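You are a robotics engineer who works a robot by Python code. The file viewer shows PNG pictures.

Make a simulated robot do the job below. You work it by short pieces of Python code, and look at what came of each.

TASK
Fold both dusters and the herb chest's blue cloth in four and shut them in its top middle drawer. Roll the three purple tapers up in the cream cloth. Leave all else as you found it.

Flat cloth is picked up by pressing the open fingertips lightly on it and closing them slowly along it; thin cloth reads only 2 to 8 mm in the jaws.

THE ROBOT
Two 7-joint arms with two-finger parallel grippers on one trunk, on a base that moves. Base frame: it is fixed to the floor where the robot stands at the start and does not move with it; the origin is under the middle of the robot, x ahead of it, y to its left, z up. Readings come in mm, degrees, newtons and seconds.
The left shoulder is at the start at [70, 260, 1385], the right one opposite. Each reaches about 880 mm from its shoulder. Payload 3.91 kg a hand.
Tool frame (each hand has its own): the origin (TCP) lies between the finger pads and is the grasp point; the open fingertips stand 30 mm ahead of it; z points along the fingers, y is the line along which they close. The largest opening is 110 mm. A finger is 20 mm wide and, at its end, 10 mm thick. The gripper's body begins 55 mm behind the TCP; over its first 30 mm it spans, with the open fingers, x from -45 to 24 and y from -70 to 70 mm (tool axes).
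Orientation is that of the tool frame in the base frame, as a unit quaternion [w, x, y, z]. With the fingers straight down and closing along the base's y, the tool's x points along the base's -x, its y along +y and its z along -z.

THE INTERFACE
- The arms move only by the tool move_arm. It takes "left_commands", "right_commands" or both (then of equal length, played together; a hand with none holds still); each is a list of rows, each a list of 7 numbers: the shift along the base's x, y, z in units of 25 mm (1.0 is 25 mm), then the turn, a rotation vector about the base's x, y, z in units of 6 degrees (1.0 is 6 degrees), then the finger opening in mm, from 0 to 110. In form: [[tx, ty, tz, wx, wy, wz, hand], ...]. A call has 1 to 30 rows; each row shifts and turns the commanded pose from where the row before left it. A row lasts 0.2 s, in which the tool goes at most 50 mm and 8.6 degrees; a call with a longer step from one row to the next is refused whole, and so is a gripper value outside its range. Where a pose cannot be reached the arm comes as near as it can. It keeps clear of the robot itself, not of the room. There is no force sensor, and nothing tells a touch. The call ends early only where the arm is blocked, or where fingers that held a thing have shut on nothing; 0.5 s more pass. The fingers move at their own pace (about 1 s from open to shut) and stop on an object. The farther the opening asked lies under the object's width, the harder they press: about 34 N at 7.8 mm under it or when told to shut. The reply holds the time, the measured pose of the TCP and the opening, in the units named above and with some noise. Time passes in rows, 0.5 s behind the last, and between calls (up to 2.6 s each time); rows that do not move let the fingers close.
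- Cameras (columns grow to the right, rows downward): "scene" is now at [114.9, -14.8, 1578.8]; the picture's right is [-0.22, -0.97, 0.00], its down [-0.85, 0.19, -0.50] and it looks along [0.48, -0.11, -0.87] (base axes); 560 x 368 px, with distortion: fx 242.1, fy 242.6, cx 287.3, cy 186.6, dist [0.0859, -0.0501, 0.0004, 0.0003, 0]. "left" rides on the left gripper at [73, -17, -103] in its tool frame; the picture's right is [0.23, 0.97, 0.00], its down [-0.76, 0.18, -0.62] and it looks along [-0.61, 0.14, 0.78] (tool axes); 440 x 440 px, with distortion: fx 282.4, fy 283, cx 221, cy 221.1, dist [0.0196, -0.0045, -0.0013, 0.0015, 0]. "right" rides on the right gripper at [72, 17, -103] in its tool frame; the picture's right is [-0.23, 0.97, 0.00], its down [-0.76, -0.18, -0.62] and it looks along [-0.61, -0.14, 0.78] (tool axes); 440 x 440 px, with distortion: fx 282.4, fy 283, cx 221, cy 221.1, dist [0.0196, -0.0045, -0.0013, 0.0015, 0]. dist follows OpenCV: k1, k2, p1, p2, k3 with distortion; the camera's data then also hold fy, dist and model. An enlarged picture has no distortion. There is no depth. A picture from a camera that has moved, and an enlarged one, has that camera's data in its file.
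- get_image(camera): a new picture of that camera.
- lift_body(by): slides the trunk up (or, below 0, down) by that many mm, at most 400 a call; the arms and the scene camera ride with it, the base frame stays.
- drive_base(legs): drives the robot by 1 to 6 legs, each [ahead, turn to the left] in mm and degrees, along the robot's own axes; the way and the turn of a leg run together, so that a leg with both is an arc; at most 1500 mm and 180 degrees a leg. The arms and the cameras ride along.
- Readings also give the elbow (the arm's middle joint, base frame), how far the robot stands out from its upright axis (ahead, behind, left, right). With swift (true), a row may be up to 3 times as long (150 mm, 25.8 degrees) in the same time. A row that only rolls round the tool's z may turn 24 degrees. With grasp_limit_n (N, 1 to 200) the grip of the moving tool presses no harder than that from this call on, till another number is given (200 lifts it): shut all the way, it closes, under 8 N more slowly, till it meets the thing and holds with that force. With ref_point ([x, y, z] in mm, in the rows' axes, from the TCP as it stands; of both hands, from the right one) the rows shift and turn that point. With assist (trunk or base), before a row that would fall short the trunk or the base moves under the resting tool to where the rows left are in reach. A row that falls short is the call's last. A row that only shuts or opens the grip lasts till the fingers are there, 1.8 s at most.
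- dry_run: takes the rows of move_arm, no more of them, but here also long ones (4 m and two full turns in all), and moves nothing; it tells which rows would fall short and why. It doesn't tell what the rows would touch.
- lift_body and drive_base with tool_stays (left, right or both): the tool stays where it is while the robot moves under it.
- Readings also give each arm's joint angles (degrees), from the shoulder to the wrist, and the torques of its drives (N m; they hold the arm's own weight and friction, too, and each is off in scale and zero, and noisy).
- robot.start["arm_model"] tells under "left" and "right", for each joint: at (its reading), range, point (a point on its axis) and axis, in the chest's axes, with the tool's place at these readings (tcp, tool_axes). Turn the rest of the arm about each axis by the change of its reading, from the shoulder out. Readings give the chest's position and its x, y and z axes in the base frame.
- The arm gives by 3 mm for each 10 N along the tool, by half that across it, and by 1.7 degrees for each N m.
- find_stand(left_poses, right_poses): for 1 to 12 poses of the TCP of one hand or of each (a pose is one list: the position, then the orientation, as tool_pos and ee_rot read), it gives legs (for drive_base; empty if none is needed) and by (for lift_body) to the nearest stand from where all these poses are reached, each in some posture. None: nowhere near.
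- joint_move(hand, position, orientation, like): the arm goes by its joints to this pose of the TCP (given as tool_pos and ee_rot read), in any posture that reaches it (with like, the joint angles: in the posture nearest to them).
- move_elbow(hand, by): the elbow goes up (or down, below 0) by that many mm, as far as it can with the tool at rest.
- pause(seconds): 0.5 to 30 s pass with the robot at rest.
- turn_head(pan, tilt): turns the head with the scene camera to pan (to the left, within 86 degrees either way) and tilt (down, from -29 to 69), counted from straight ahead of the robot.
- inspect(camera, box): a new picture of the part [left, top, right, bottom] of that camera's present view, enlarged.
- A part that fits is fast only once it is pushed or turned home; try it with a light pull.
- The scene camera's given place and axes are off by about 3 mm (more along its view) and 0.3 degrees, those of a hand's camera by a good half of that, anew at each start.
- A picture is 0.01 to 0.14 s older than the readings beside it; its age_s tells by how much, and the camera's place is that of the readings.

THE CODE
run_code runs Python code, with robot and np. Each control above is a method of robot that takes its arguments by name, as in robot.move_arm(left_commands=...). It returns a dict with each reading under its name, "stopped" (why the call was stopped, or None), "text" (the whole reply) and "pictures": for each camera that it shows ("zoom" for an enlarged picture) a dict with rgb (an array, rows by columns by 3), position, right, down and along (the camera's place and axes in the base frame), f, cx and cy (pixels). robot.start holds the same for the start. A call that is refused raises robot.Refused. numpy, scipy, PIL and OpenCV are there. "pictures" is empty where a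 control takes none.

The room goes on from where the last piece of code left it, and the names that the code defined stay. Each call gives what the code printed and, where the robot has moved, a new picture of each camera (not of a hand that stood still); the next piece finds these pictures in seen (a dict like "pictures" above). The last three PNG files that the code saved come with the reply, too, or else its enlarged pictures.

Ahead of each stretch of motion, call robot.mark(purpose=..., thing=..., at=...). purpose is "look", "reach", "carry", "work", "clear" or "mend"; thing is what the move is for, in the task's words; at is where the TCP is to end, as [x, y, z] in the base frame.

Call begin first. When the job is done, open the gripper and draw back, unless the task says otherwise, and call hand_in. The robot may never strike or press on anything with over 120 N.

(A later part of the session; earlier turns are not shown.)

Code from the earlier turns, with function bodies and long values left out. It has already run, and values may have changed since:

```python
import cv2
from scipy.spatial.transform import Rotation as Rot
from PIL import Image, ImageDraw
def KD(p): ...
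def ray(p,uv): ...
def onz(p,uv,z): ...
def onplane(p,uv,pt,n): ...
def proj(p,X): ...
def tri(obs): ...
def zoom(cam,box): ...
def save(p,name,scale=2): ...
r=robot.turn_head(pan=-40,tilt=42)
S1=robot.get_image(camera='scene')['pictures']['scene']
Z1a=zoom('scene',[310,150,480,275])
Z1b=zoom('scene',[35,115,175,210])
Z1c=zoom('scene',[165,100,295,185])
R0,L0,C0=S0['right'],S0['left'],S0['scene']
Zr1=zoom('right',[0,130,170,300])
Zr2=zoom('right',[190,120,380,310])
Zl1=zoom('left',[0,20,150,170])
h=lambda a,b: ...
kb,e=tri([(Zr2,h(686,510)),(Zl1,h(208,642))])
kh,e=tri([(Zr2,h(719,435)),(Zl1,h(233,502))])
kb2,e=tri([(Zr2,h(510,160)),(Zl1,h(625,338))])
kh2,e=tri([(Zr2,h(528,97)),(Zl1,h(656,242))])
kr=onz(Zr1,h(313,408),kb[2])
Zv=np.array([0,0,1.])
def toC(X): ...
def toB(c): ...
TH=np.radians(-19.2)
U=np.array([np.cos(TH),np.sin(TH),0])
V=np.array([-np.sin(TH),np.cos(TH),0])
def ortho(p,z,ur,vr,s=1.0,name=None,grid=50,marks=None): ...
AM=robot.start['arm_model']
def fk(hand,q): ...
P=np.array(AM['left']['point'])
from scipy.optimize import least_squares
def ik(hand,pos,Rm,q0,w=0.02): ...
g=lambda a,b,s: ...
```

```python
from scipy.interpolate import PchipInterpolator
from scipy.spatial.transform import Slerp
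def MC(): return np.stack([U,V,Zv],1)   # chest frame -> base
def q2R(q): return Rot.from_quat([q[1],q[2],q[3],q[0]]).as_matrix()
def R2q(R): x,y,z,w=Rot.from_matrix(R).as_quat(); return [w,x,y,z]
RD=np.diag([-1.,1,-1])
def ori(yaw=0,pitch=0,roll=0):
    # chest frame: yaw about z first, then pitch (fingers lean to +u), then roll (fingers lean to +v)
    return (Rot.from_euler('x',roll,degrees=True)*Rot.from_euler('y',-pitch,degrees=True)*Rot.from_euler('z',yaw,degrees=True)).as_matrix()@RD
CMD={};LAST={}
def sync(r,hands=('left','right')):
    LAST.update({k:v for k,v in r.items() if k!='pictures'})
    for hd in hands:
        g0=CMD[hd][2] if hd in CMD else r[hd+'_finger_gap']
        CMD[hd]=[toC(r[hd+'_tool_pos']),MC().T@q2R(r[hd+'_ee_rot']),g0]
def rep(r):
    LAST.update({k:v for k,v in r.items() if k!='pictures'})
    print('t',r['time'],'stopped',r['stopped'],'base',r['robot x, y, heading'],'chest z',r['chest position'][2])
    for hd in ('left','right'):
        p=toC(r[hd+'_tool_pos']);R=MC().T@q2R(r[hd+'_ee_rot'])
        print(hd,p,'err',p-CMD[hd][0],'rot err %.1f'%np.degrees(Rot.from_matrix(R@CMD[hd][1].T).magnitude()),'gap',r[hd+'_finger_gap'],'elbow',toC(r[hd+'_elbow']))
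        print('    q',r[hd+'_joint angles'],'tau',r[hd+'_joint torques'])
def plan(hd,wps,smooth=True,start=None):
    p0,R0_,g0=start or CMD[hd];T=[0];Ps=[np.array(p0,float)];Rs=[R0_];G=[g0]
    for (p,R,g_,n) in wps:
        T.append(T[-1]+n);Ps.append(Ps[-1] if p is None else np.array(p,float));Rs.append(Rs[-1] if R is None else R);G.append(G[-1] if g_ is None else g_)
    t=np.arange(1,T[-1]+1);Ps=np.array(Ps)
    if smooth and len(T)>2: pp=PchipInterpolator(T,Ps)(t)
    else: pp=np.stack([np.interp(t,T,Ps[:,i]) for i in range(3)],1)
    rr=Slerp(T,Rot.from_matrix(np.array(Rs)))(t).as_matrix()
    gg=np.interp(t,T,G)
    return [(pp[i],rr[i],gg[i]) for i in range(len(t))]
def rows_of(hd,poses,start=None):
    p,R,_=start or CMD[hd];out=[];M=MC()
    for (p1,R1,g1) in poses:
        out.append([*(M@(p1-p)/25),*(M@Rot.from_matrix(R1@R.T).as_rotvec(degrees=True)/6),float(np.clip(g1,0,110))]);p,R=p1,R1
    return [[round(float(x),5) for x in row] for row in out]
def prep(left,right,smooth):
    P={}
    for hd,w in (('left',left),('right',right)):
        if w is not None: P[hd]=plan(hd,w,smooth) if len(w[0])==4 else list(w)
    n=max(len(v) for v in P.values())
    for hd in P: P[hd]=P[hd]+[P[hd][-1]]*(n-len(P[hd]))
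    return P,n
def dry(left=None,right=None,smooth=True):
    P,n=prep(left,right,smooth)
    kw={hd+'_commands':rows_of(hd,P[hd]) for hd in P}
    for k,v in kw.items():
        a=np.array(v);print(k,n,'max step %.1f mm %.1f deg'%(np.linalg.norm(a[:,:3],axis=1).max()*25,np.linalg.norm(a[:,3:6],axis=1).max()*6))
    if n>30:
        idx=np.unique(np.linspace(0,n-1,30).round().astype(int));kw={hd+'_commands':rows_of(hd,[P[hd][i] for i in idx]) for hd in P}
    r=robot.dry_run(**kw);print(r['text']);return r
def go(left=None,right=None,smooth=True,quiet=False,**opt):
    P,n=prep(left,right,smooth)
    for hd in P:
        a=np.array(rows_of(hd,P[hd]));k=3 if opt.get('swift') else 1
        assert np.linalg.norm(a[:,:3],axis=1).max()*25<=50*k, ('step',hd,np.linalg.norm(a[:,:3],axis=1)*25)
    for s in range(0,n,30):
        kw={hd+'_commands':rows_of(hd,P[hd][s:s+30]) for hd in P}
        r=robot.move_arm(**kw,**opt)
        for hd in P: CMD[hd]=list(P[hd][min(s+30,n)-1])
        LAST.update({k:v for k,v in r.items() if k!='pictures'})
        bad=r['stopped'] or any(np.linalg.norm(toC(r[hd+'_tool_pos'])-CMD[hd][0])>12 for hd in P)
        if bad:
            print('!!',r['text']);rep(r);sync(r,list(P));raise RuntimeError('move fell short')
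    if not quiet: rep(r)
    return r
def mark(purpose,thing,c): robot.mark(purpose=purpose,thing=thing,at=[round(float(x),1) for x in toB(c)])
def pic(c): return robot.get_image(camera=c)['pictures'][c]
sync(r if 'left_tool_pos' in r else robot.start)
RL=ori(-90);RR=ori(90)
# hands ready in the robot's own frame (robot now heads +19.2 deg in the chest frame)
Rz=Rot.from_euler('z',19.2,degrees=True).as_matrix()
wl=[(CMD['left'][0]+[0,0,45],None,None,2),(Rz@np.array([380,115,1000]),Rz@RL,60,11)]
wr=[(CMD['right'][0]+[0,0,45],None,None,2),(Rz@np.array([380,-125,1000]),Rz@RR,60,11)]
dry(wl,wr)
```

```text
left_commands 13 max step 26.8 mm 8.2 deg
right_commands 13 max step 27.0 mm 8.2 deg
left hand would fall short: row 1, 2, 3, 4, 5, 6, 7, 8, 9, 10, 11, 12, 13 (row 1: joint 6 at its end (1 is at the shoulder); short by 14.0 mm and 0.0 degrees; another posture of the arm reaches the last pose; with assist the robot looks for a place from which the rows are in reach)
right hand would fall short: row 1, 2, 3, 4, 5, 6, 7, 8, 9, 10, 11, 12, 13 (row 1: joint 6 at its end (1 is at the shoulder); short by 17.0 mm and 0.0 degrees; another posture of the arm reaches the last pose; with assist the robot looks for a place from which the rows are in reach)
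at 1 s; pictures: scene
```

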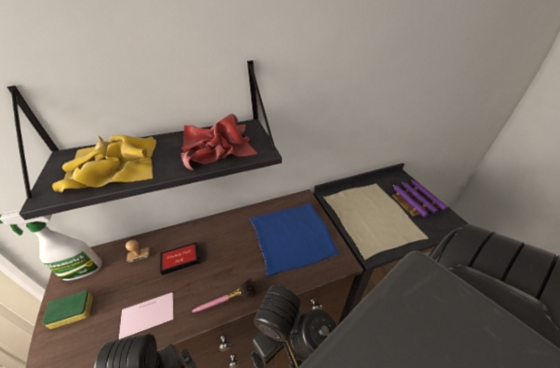

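```python
wl=[(CMD['left'][0]+[-5,0,40],Rz@ori(-22,14),None,3),(Rz@np.array([400,115,1000]),Rz@ori(-90,25),60,10)]
wr=[(CMD['right'][0]+[20,5,40],Rz@ori(22,14),None,3),(Rz@np.array([400,-125,1000]),Rz@ori(90,25),60,10)]
print(np.degrees(Rot.from_matrix((Rz@ori(0,0))@CMD['left'][1].T).magnitude()))
dry(wl,wr)
for hd,y in (('left',110),('right',-110)):
  for x,z in [(400,920),(450,920),(500,920),(500,980),(550,1000),(600,920),(675,920),(675,980)]:
    q,e=ik(hd,np.array([x,y,z-1385]),ori(-90 if hd=='left' else 90),np.array(AM[hd]['at']))
    print(hd,x,z,q,round(e,1),fk(hd,q)[2][3]+[0,0,1385])
```

```text
0.19847820387380022
left_commands 13 max step 15.6 mm 8.7 deg
right_commands 13 max step 16.8 mm 8.7 deg
left hand would fall short: row 5, 6, 7, 8, 9, 10, 11, 12, 13 (row 5: the arm would meet the robot's body; short by 10.0 mm and 9.0 degrees; another posture of the arm reaches the last pose; with assist the robot looks for a place from which the rows are in reach)
right hand would fall short: row 8, 9, 10, 11, 12, 13 (row 8: the arm would meet the robot's body; short by 11.0 mm and 6.0 degrees; another posture of the arm reaches the last pose; with assist the robot looks for a place from which the rows are in reach)
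left 400 920 [   4.4   -2.1  -24.3  108.2   -0.2 -112.   -65.5] 8.6 [ 127.2  233.8 1010.7]
left 450 920 [  11.2   -4.9  -20.3   99.9   -1.7 -112.   -67.6] 0.8 [ 171.3  217.4 1021.7]
left 500 920 [  17.8  -11.7   -5.3   88.8  -28.6 -110.2  -54.2] 0.0 [ 212.2  180.5 1042.2]
left 500 980 [  19.4   -6.6  -18.1   95.3   -0.1 -112.   -70.7] 31.1 [ 222.1  207.  1041.3]
left 550 1000 [  28.1   -8.4  -15.2   85.6   -0.1 -112.   -72.6] 26.2 [ 272.1  196.9 1070. ]
left 600 920 [ 35.9  -9.1  -3.7  60.4 -36.6 -98.7 -45.3] 0.0 [ 313.9  198.3 1100.9]
left 675 920 [ 54.6  -8.8 -10.3  25.2 -19.2 -79.6 -57.9] 0.1 [ 391.7  197.1 1193.8]
left 675 980 [ 52.6  -8.9  -4.4  40.2 -29.8 -93.8 -50.5] 0.0 [ 385.3  199.3 1182.7]
right 400 920 [   4.4   -2.1  -24.3  108.2   -0.2 -112.   -65.5] 8.6 [ 127.1 -233.6 1010.7]
right 450 920 [  11.1   -5.   -19.9   99.9   -2.3 -112.   -67.3] 0.8 [ 171.  -216.4 1021.8]
right 500 920 [  18.   -12.7   -3.    88.4  -33.5 -110.5  -51.4] 0.0 [ 213.3 -175.2 1044. ]
right 500 980 [  19.4   -6.6  -18.1   95.3   -0.1 -112.   -70.7] 31.0 [ 222.  -206.9 1041.3]
right 550 1000 [  28.1   -8.4  -15.2   85.6   -0.1 -112.   -72.6] 26.2 [ 272.1 -196.8 1070. ]
right 600 920 [ 36.   -9.1  -3.6  60.2 -37.4 -98.6 -44.6] 0.0 [ 314.5 -198.4 1101.4]
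right 675 920 [ 54.3  -8.9 -10.1  25.8 -18.  -80.  -59.2] 0.1 [ 390.5 -196.2 1192.1]
right 675 980 [ 52.4  -9.   -4.5  40.5 -28.9 -93.9 -51.3] 0.0 [ 384.6 -198.7 1181.8]
at 1 s; pictures: scene
```

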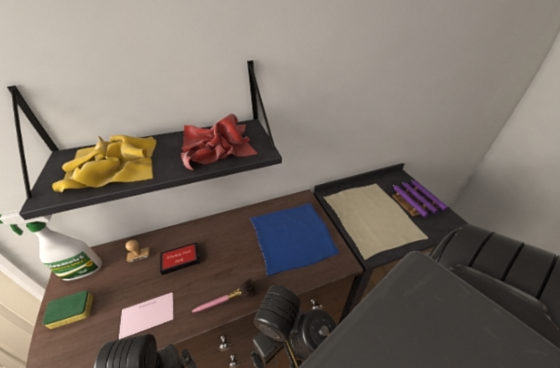

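```python
def B2C(p): return Rz@np.array(p,float)
for yl,x in ((170,400),(200,400),(150,440)):
    wl=[(B2C([385,100,950]),Rz@ori(-20,12),None,3),(B2C([x,yl,1000]),Rz@ori(-90,25),60,10)]
    wr=[(B2C([300,-165,955]),Rz@ori(20,12),None,3),(B2C([x,-yl,1000]),Rz@ori(90,25),60,10)]
    print(yl,x);dry(wl,wr)
print('body probe')
for z in (700,820):
    wr=[(B2C([300,-100,z]),None,None,3),(B2C([300,0,z]),None,None,2),(B2C([-100,0,z]),None,None,20)]
    dry(right=wr,smooth=False)
```

```text
170 400
left_commands 13 max step 16.4 mm 7.7 deg
right_commands 13 max step 17.5 mm 7.8 deg
left hand would fall short: row 3, 4, 5, 6, 7, 8, 9, 10, 11, 12, 13 (row 3: the arm would meet the robot's body; short by 5.0 mm and 3.0 degrees; another posture of the arm reaches the last pose; with assist the robot looks for a place from which the rows are in reach)
right hand would fall short: row 7, 8, 9, 10, 11, 12, 13 (row 7: the arm would meet the robot's body; short by 11.0 mm and 7.0 degrees; another posture of the arm reaches the last pose; with assist the robot looks for a place from which the rows are in reach)
200 400
left_commands 13 max step 16.3 mm 7.7 deg
right_commands 13 max step 17.5 mm 7.8 deg
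left hand would fall short: row 3, 4, 5, 6, 7, 8, 9, 10, 11, 12, 13 (row 3: the arm would meet the robot's body; short by 6.0 mm and 3.0 degrees; another posture of the arm reaches the last pose; with assist the robot looks for a place from which the rows are in reach)
right hand would fall short: row 7, 8, 9, 10, 11, 12, 13 (row 7: the arm would meet the robot's body; short by 12.0 mm and 7.0 degrees; another posture of the arm reaches the last pose; with assist the robot looks for a place from which the rows are in reach)
150 440
left_commands 13 max step 16.5 mm 7.7 deg
right_commands 13 max step 17.8 mm 7.8 deg
left hand would fall short: row 3, 4, 5, 6, 7, 8, 9, 10, 11, 12, 13 (row 3: the arm would meet the robot's body; short by 5.0 mm and 3.0 degrees; another posture of the arm reaches the last pose; with assist the robot looks for a place from which the rows are in reach)
right hand would fall short: row 7, 8, 9, 10, 11, 12, 13 (row 7: the arm would meet the robot's body; short by 14.0 mm and 7.0 degrees; another posture of the arm reaches the last pose; with assist the robot looks for a place from which the rows are in reach)
body probe
right_commands 25 max step 75.4 mm 0.0 deg
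right hand would fall short: row 18, 19, 20, 21, 22, 23, 24, 25 (row 18: the arm would meet the robot's body; short by 5.0 mm and 0.0 degrees; no clear posture reaches the last pose from here; it does with the base -200.0 mm ahead and 0.0 to the left; with assist the robot looks for a place from which the rows are in reach)
right_commands 25 max step 50.0 mm 0.0 deg
right hand would fall short: row 19, 20, 21, 22, 23, 24, 25 (row 19: the arm would meet the robot's body; short by 19.0 mm and 0.0 degrees; no clear posture reaches the last pose from here; it does with the base 200.0 mm ahead and 0.0 to the left; with assist the robot looks for a place from which the rows are in reach)
at 1 s; pictures: scene
```

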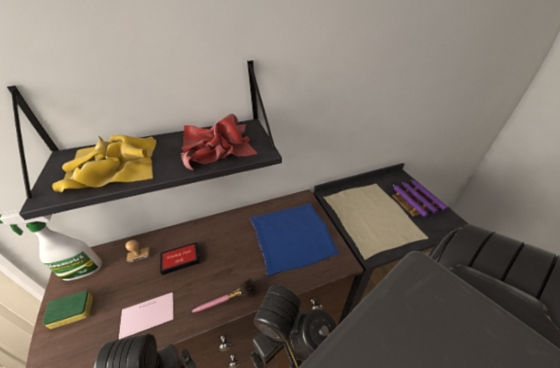

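```python
for pt in (20,30):
    wl=[(B2C([385,100,950]),Rz@ori(0,pt),None,4),(B2C([420,130,1000]),Rz@ori(-90,35),60,12)]
    wr=[(B2C([320,-160,955]),Rz@ori(0,pt),None,4),(B2C([420,-130,1000]),Rz@ori(90,35),60,12)]
    print(pt);dry(wl,wr)
```

```text
20
left_commands 16 max step 12.5 mm 7.6 deg
right_commands 16 max step 16.9 mm 7.6 deg
left hand would fall short: row 11, 12, 13, 14, 15, 16 (row 11: the arm would meet the robot's body; short by 6.0 mm and 8.0 degrees; another posture of the arm reaches the last pose; with assist the robot looks for a place from which the rows are in reach)
right hand would fall short: row 14, 15, 16 (row 14: the arm would meet the robot's body; short by 8.0 mm and 7.0 degrees; another posture of the arm reaches the last pose; with assist the robot looks for a place from which the rows are in reach)
30
left_commands 16 max step 12.5 mm 7.5 deg
right_commands 16 max step 16.9 mm 7.5 deg
every row is in reach
at 1 s; pictures: scene
```

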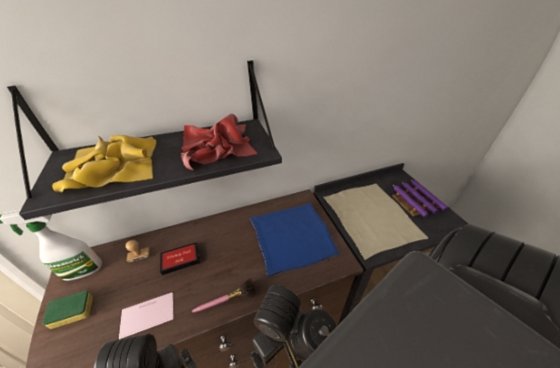

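```python
mark('reach','blue cloth',[735,-112,960])
go(wl,wr)
r=robot.drive_base(legs=[[0,-92.6],[209,0],[0,73.3]]);sync(r);rep(r);print(r['text'][-300:])
print(toC([*r['robot x, y, heading'][:2],0]))
r=robot.turn_head(pan=0,tilt=50)
S2=pic('scene');save(S2,'a.png',2.5)
```

```text
t 5.0 stopped None base [1.7, 0.5, 0.1] chest z 1385.0
left [354.2 261.3 999.9] err [ 0.3  0.4 -0.1] rot err 0.2 gap 60.1 elbow [  35.6  414.8 1039. ]
    q [12.7, 21.8, -46.5, 129.1, -14.7, -98.4, -25.2] tau [9.02, 0.95, 2.74, 6.61, 0.4, 0.17, -0.02]
right [ 439.1   15.5 1000. ] err [-0.3  0.1 -0. ] rot err 0.5 gap 60.1 elbow [ 243.1 -275.4 1020.1]
    q [6.8, 14.7, -34.1, 129.0, -30.7, -99.0, -23.5] tau [8.86, -0.08, 1.67, 6.0, 0.5, 0.35, 0.02]
t 16.6 stopped stopped in leg 3: the robot was blocked (the scanner: something stands in the base's way); the commanded pose is now the measured one base [-7.1, -212.1, -51.0] chest z 1385.0
left [ 490.6 -310.   999.9] err [0. 0. 0.] rot err 0.0 gap 60.1 elbow [ 409.7   33.6 1038.9]
    q [12.8, 21.9, -46.7, 129.1, -14.8, -98.5, -24.8] tau [8.81, 0.61, 3.04, 6.54, 0.5, 0.2, -0.05]
right [ 354.5 -530.8  999.6] err [0. 0. 0.] rot err 0.0 gap 60.1 elbow [   5.3 -562.5 1020. ]
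    q [6.8, 14.7, -34.1, 128.9, -30.6, -99.0, -23.3] tau [9.06, -0.57, 1.82, 5.94, 0.45, 0.34, -0.04]
0.0, 410.0]
chest position: [-4.2, -210.4, 1385.0]
chest axes: [[0.631, -0.7758, -0.0001], [0.7758, 0.631, 0.0], [0.0001, -0.0001, 1.0]]
head pan, tilt: [-39.9, 42.0]
stopped in leg 3: the robot was blocked (the scanner: something stands in the base's way); the commanded pose is now the measured one
[  63.  -202.6    0. ]
at 18 s; pictures: scene, right, left, a.png
```

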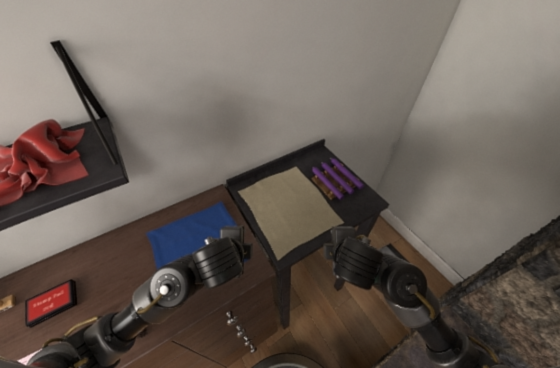

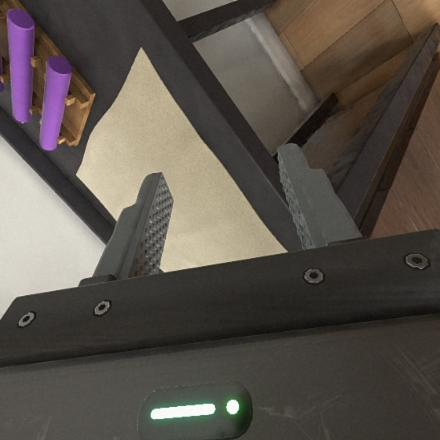

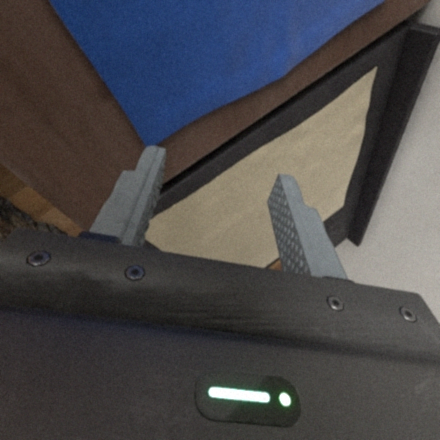

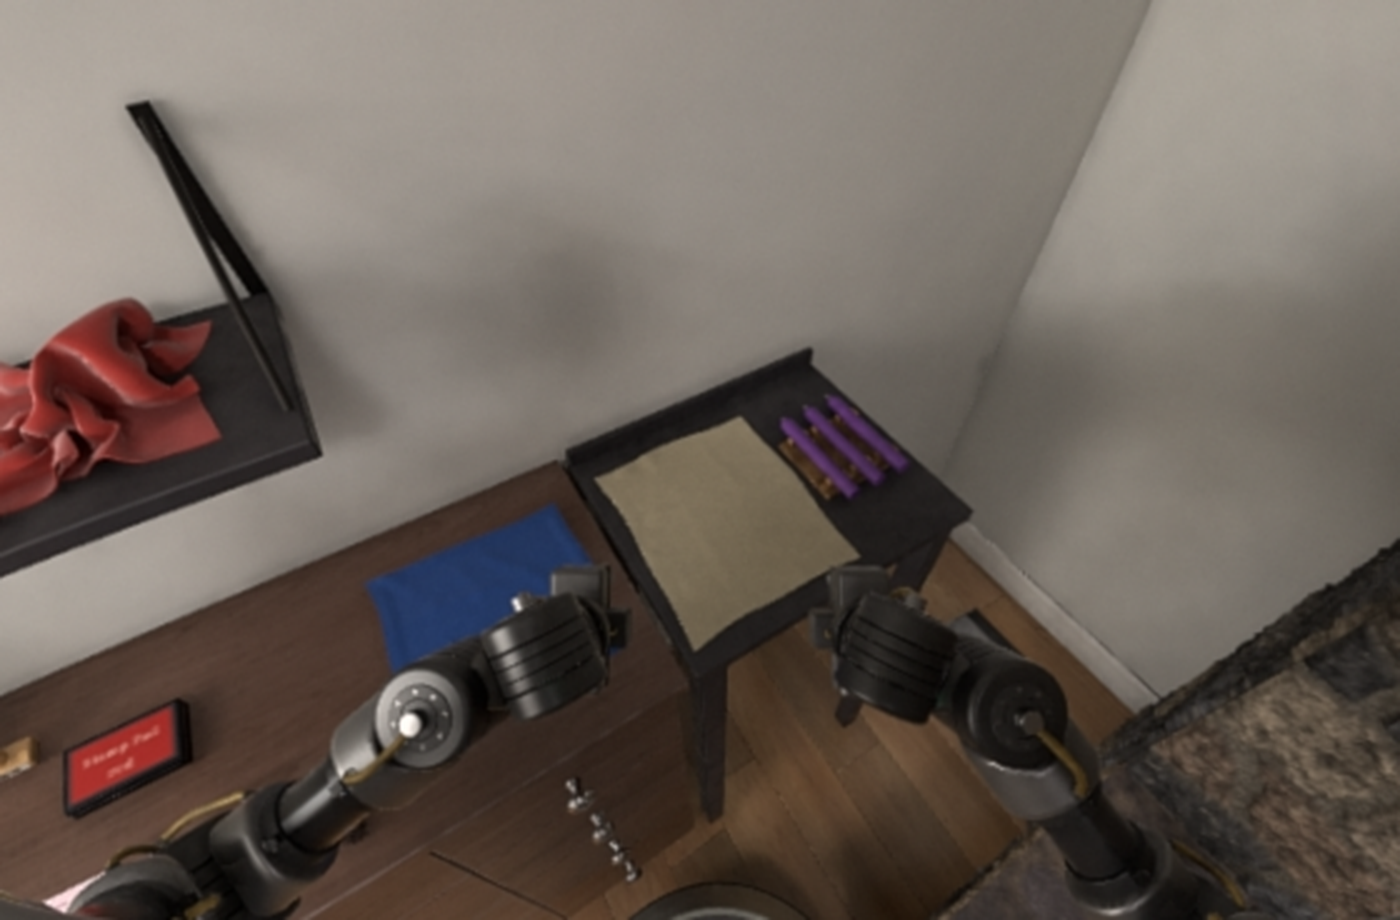

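```python
print(r['text'])
L2=pic('left');R2=pic('right')
Z2a=zoom('scene',[220,130,400,275]);Z2b=zoom('scene',[0,100,140,220])
mark('look','what stands in the way of the base',CMD['right'][0])
r=robot.turn_head(pan=-80,tilt=55)
S3=pic('scene');save(S3,'a.png',2.5)
```

```text
time: 18.1
left_tool_pos: [361.4, -454.0, 999.9]
left_ee_rot: [0.285, 0.898, 0.32, 0.099]
left_finger_gap: 60.1
left_joint angles: [12.8, 21.9, -46.7, 129.1, -14.8, -98.5, -24.8]
left_joint torques: [8.76, 0.63, 3.05, 6.56, 0.5, 0.18, -0.05]
left_elbow: [398.0, -103.0, 1038.9]
right_tool_pos: [160.2, -617.9, 999.6]
right_ee_rot: [0.1, -0.321, 0.898, -0.283]
right_finger_gap: 60.1
right_joint angles: [6.8, 14.7, -34.1, 128.9, -30.6, -99.0, -23.3]
right_joint torques: [8.99, -0.42, 1.69, 5.91, 0.47, 0.34, -0.05]
right_elbow: [-180.0, -533.0, 1020.0]
trunk travel left (down, up): [-895.0, 45.0]
robot x, y, heading: [-7.1, -212.1, -51.0]
stands out: [470.0, 280.0, 460.0, 410.0]
chest position: [-4.2, -210.4, 1385.0]
chest axes: [[0.631, -0.7758, -0.0001], [0.7758, 0.631, 0.0], [0.0001, -0.0001, 1.0]]
head pan, tilt: [-0.1, 50.0]
at 20 s; pictures: scene, a.png
```

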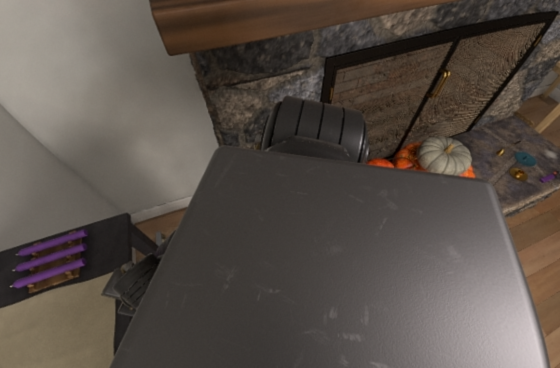

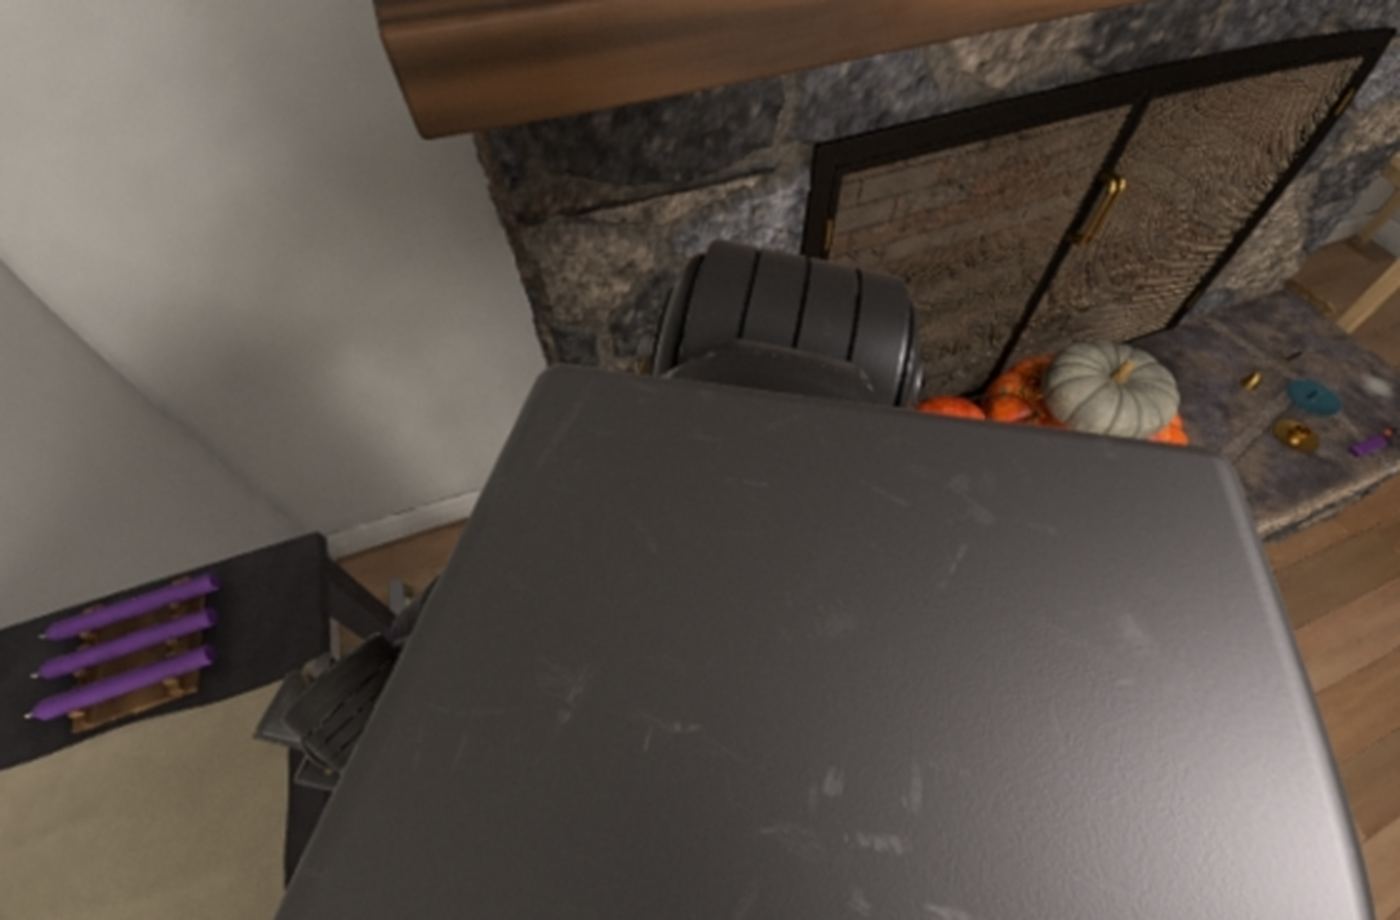

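```python
G=lambda a,b:g(a,b,2.5)
print('hearth front foot',toC(onz(S3,G(1268,543),0)),toC(onz(S3,G(1398,486),0)))
for z in (0,50,100,150,200):
    print(z,'front top',toC(onz(S3,G(1262,522),z)),toC(onz(S3,G(1398,462),z)),'side',toC(onz(S2,G(940,916),z)),toC(onz(S2,G(1040,825),z)),toC(onz(S2,G(1100,750),z)))
print('wall foot',toC(onz(S2,G(1135,712),0)),toC(onz(S2,G(960,540),0)))
print('table leg foot',toC(onz(S2,G(712,820),0)),toC(onz(S2,G(845,727),0)))
for z in (200,300,400):print('pumpkin',toC(onz(S3,G(1110,390),z)),toC(onz(S3,G(950,410),z)))
def T(n,obs):
    X,e=tri(obs);print(n,toC(X),e);return toC(X)
T('shelf FR top',[(Z1c,h(1005,497)),(S2,G(316,437)),(C0,G(1019,181))])
T('shelf FR bot',[(Z1c,h(1005,545)),(S2,G(321,456)),(C0,G(1018,197))])
T('red FR',[(Z1c,h(791,463)),(S2,G(221,438))])
T('cream FR',[(Z1a,h(759,517)),(S2,G(860,559)),(R2,(141,46))])
T('cream BR',[(Z1a,h(461,199)),(S2,G(740,417)),(R2,(76,175)),(L2,(377,66))])
T('cream FL',[(Z1a,h(392,647)),(S2,G(696,651))])
T('cream BL',[(Z1a,h(153,280)),(S2,G(597,479))])
T('blue BR',[(Z1a,h(74,313)),(S2,G(555,505))])
T('blue FR',[(Z1a,h(247,610)),(L2,(148,152))])
save(Z2a,'a.png',2);save(L2,'b.png',2);save(R2,'c.png',2)
```

```text
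hearth front foot [-1680.7  -501.4     0. ] [-2215.3  -496.4     0. ]
0 front top [-1722.   -558.6     0. ] [-2299.8  -558.7     0. ] side [  37.6 -721.4    0. ] [   40.1 -1031.9     0. ] [   71.4 -1283.3     0. ]
50 front top [-1665.1  -550.2    50. ] [-2224.7  -550.3    50. ] side [  41.9 -707.2   50. ] [   44.3 -1007.8    50. ] [   74.6 -1251.3    50. ]
100 front top [-1608.2  -541.8   100. ] [-2149.6  -541.9   100. ] side [  46.1 -692.9  100. ] [  48.5 -983.8  100. ] [   77.8 -1219.4   100. ]
150 front top [-1551.3  -533.5   150. ] [-2074.5  -533.5   150. ] side [  50.4 -678.6  150. ] [  52.7 -959.8  150. ] [   81.  -1187.5   150. ]
200 front top [-1494.4  -525.1   200. ] [-1999.3  -525.2   200. ] side [  54.7 -664.3  200. ] [  56.9 -935.7  200. ] [   84.2 -1155.5   200. ]
wall foot [   83.8 -1434.7     0. ] [  669.9 -1447.4     0. ]
table leg foot [ 429.7 -406.7    0. ] [ 425.9 -792.7    0. ]
pumpkin [-1461.  -1021.3   200. ] [ -985.9 -1130.4   200. ]
pumpkin [-1349.6  -968.7   300. ] [ -908.9 -1069.9   300. ]
pumpkin [-1238.3  -916.2   400. ] [ -831.8 -1009.5   400. ]
shelf FR top [ 604.3 -176.4 1246.1] [2.4, 0.9, 2.1]
shelf FR bot [ 590.5 -174.  1240.1] [0.6, 0.1, 0.5]
red FR [ 625.5 -121.7 1257.6] [0.1, 0.1]
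cream FR [ 434.4 -645.5  904.1] [0.4, 0.7, 0.6]
cream BR [ 808.3 -635.1  851.5] [68.1, 57.1, 41.4, 155.8]
cream FL [ 443.9 -402.   890.8] [0.1, 0.1]
cream BL [ 750.  -410.7  890.3] [0.4, 0.4]
blue BR [ 727.6 -338.7  903.9] [1.0, 1.0]
blue FR [ 485.9 -332.9  905.8] [1.2, 1.2]
at 20 s; pictures: a.png, b.png, c.png
```

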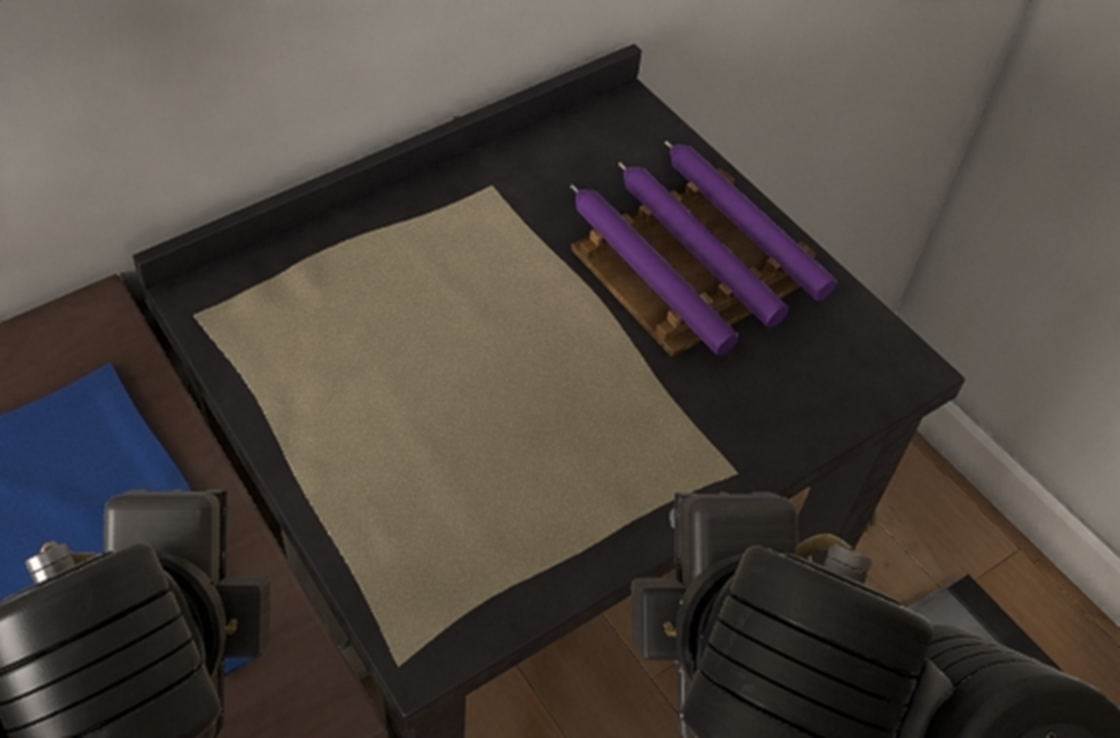

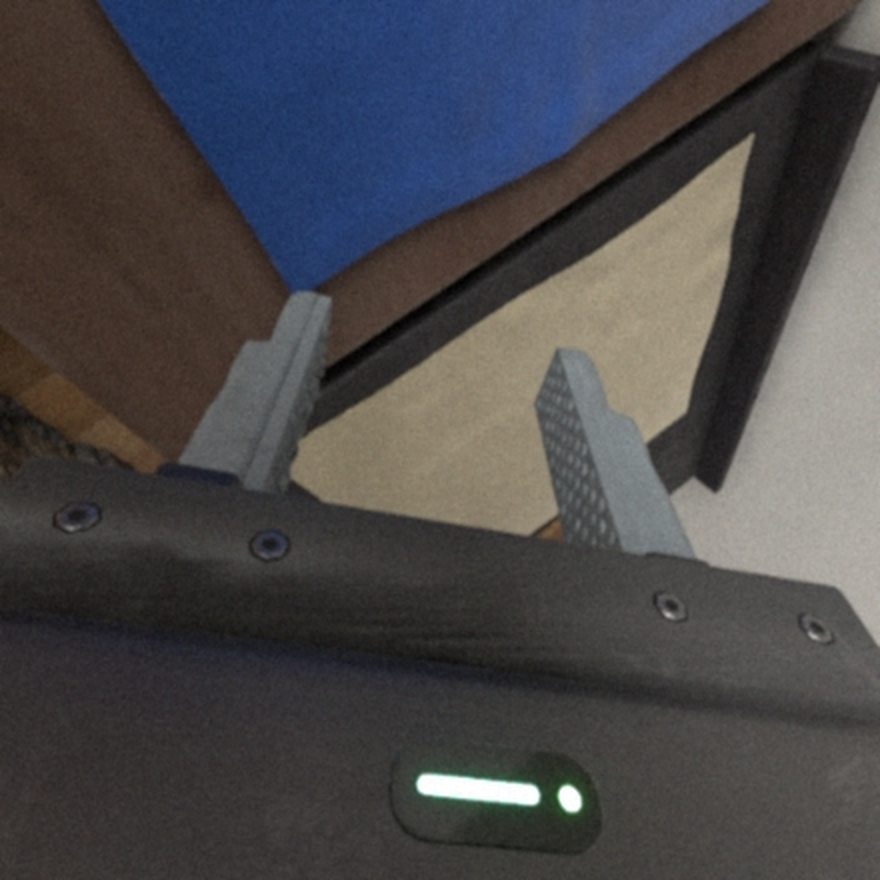

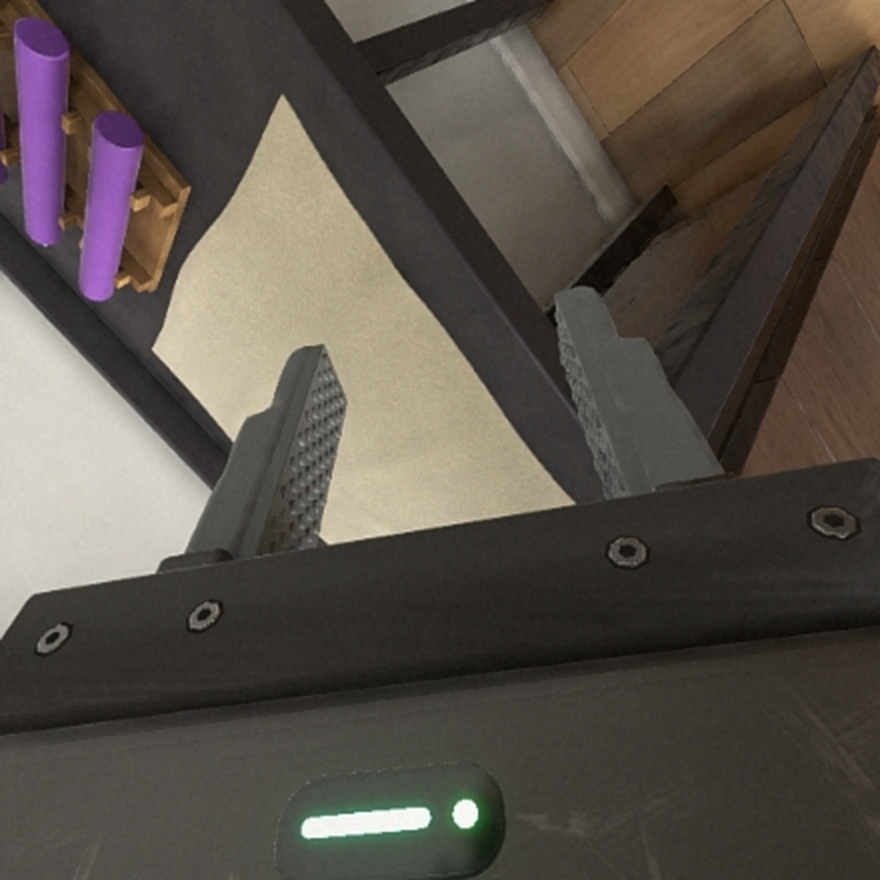

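```python
r=robot.turn_head(pan=0,tilt=52)
mark('reach','blue cloth',[490,-35,1000])
r=robot.drive_base(legs=[[-75,0],[0,31.8],[70,0]]);sync(r);rep(r)
print(toC([*r['robot x, y, heading'][:2],0]))
S4=pic('scene');save(S4,'a.png',2.5)
```

```text
t 25.8 stopped None base [16.1, -177.5, -20.0] chest z 1385.1
left [ 489.9  -36.8 1000.4] err [0. 0. 0.] rot err 0.0 gap 60.1 elbow [ 246.3  217.1 1039. ]
    q [12.8, 21.9, -46.8, 129.1, -14.9, -98.5, -24.6] tau [9.38, 1.16, 3.01, 6.63, 0.42, 0.17, 0.0]
right [ 487.2 -296.4 1000.7] err [0. 0. 0.] rot err 0.0 gap 60.1 elbow [ 205.6 -502.3 1020. ]
    q [6.8, 14.7, -34.1, 128.9, -30.6, -98.9, -23.4] tau [9.28, 0.09, 1.64, 6.01, 0.39, 0.37, 0.0]
[  73.6 -162.3    0. ]
at 26 s; pictures: scene, right, left, a.png
```

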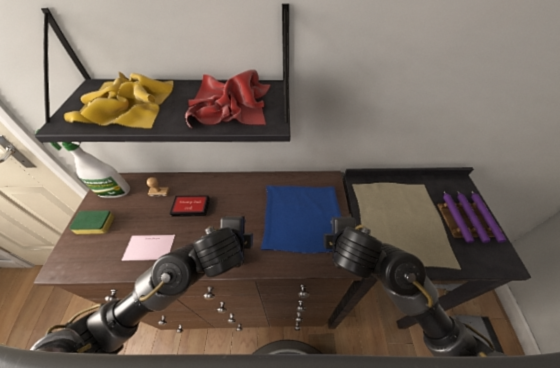

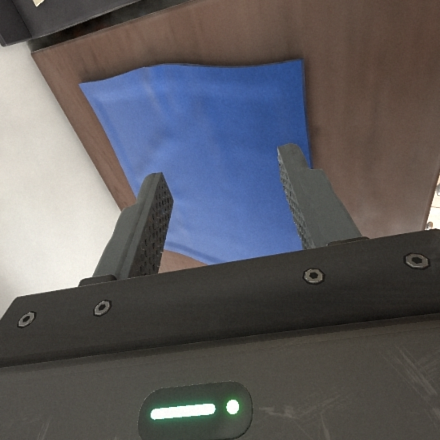

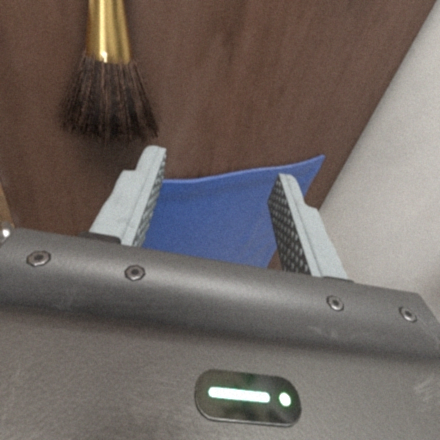

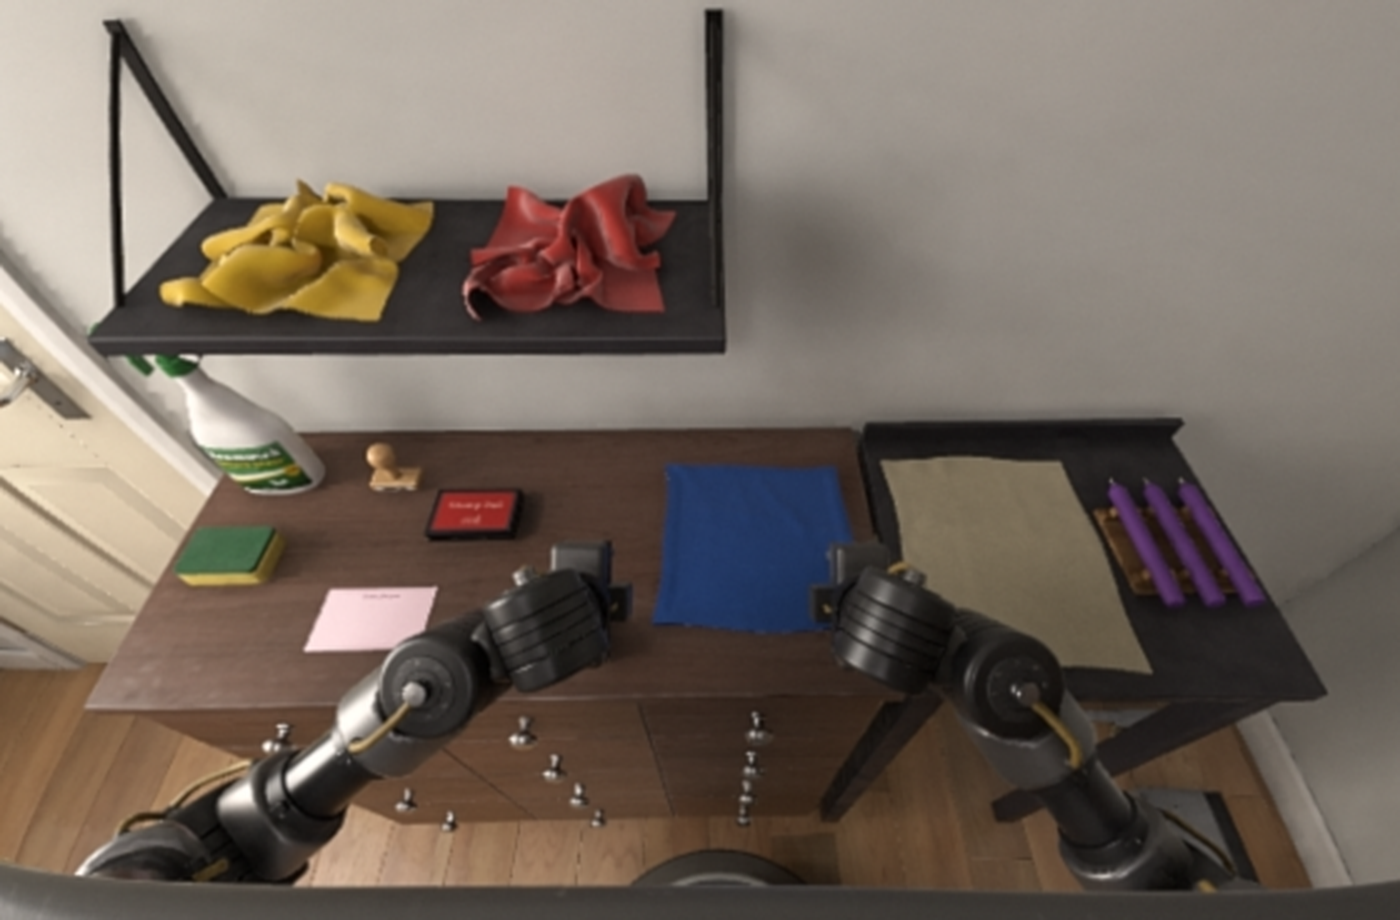

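```python
L4=pic('left');R4=pic('right')
Z4=zoom('scene',[240,165,380,260]);save(Z4,'a.png',2)
Zr4=zoom('right',[20,20,320,320]);save(Zr4,'b.png',2)
Zl4=zoom('left',[160,80,360,280]);save(Zl4,'c.png',2)
Z4y=zoom('scene',[55,60,185,145]);Z4r=zoom('scene',[170,60,300,145]);Z4c=zoom('scene',[335,160,535,290])
```

```text
at 26 s; pictures: a.png, b.png, c.png
```

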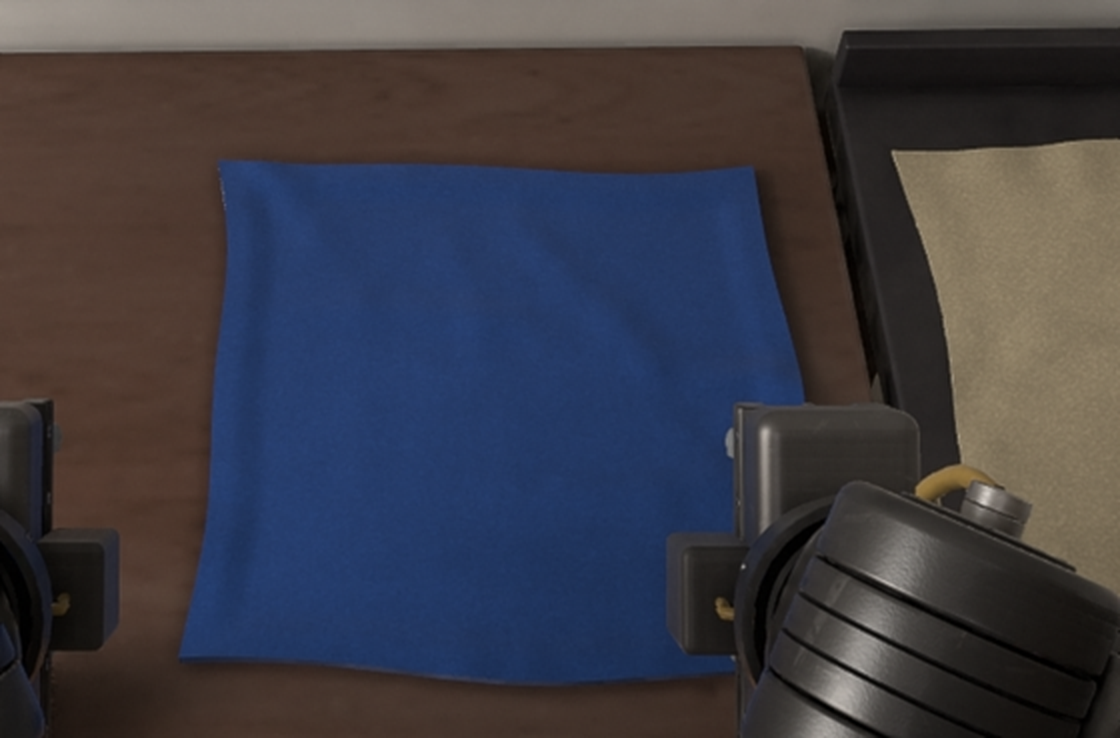

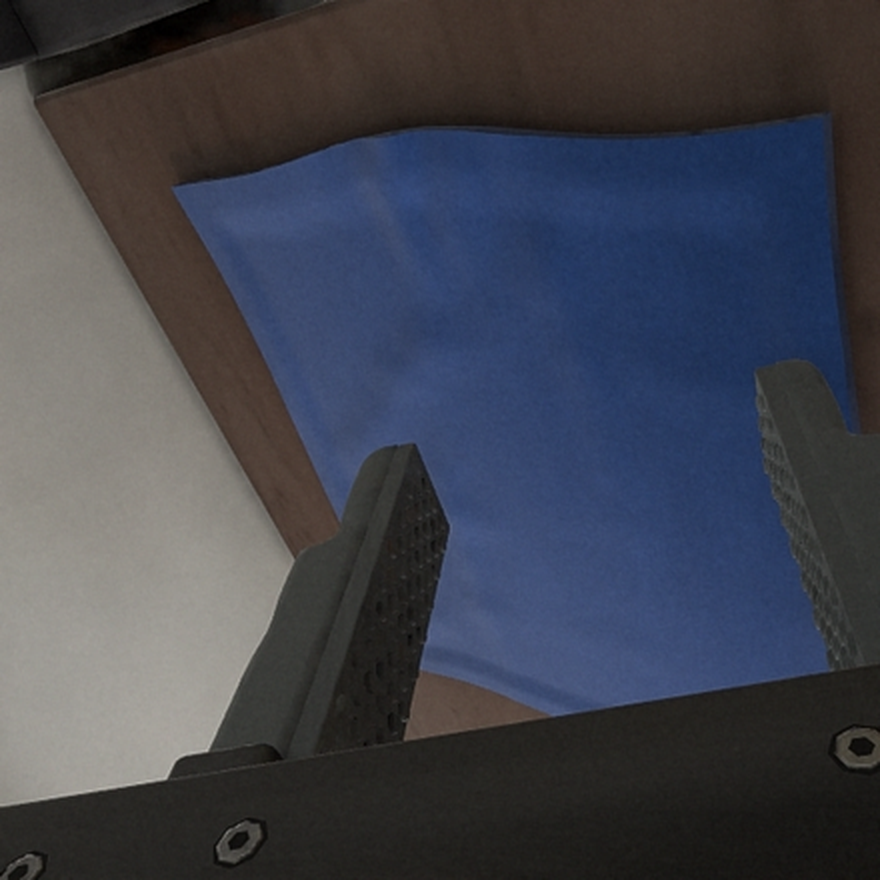

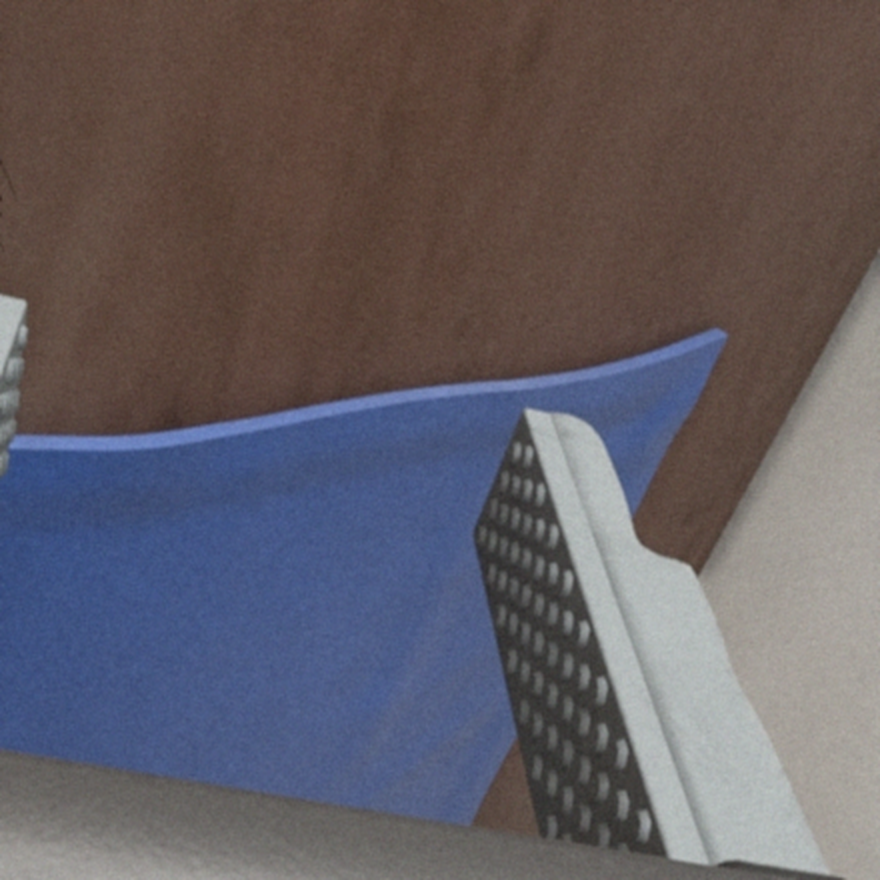

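```python
T('blue BR',[(Z4,h(752,167)),(Zr4,h(173,187))])
T('blue BR 3',[(Z4,h(752,167)),(Zr4,h(173,187)),(Z1a,h(74,313)),(Z2a,h(112,364))])
T('blue BL',[(Z4,h(219,161)),(Zl4,h(727,337))])
T('blue FR',[(Z1a,h(247,610)),(Zr4,h(825,120))])
T('chest BR',[(Z4,h(802,46)),(Zr4,h(36,100))])
T('chest BR',[(Z1a,h(71,233)),(Zr4,h(36,100))])
for z in (902,905):
    print(z,toC(onz(Z4,h(180,658),z)),toC(onz(Zr4,h(825,120),z)))
    for n,uv in [('FL',(86,708)),('F',(700,696)),('B',(320,435)),('BR',(851,430))]:
        print(n,toC(onz(S4,G(*uv),z)))
T('shelf FL',[(S4,G(91,336)),(C0,G(411,137)),(S1,h(41,424))])
T('shelf FR top',[(Z1c,h(1005,497)),(S4,G(724,337)),(C0,G(1019,181)),(S2,G(316,441))])
T('shelf FR bot',[(Z1c,h(1005,545)),(S4,G(725,352)),(C0,G(1018,197)),(S2,G(321,456))])
save(Z4y,'a.png',2);save(Z4r,'b.png',2);save(Z4c,'c.png',2)
```

```text
blue BR [ 725.8 -335.2  908.1] [0.6, 0.6]
blue BR 3 [ 724.6 -336.5  908.9] [1.4, 1.8, 0.1, 2.8]
blue BL [736.6 -91.8 902.7] [0.2, 0.2]
blue FR [ 485.5 -331.2  907.3] [1.1, 1.1]
chest BR [ 805.6 -370.3  900.9] [1.2, 1.2]
chest BR [ 802.8 -370.   902.3] [1.0, 1.0]
902 [494.6 -87.1 902. ] [ 489.  -329.8  902. ]
FL [411.3 515.7 902. ]
F [ 411.6 -144.2  902. ]
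B [798.2 415.5 902. ]
BR [ 800.7 -368.7  902. ]
905 [493.3 -87.5 905. ] [ 487.7 -330.5  905. ]
FL [410.4 512.7 905. ]
F [ 410.7 -144.2  905. ]
B [795.6 412.9 905. ]
BR [ 798.  -367.8  905. ]
shelf FL [ 597.7  345.  1253.2] [0.5, 1.8, 1.8]
shelf FR top [ 599.7 -174.2 1248.8] [3.1, 2.8, 1.7, 1.8]
shelf FR bot [ 590.1 -173.5 1240.7] [0.9, 1.4, 0.5, 0.7]
at 26 s; pictures: a.png, b.png, c.png
```

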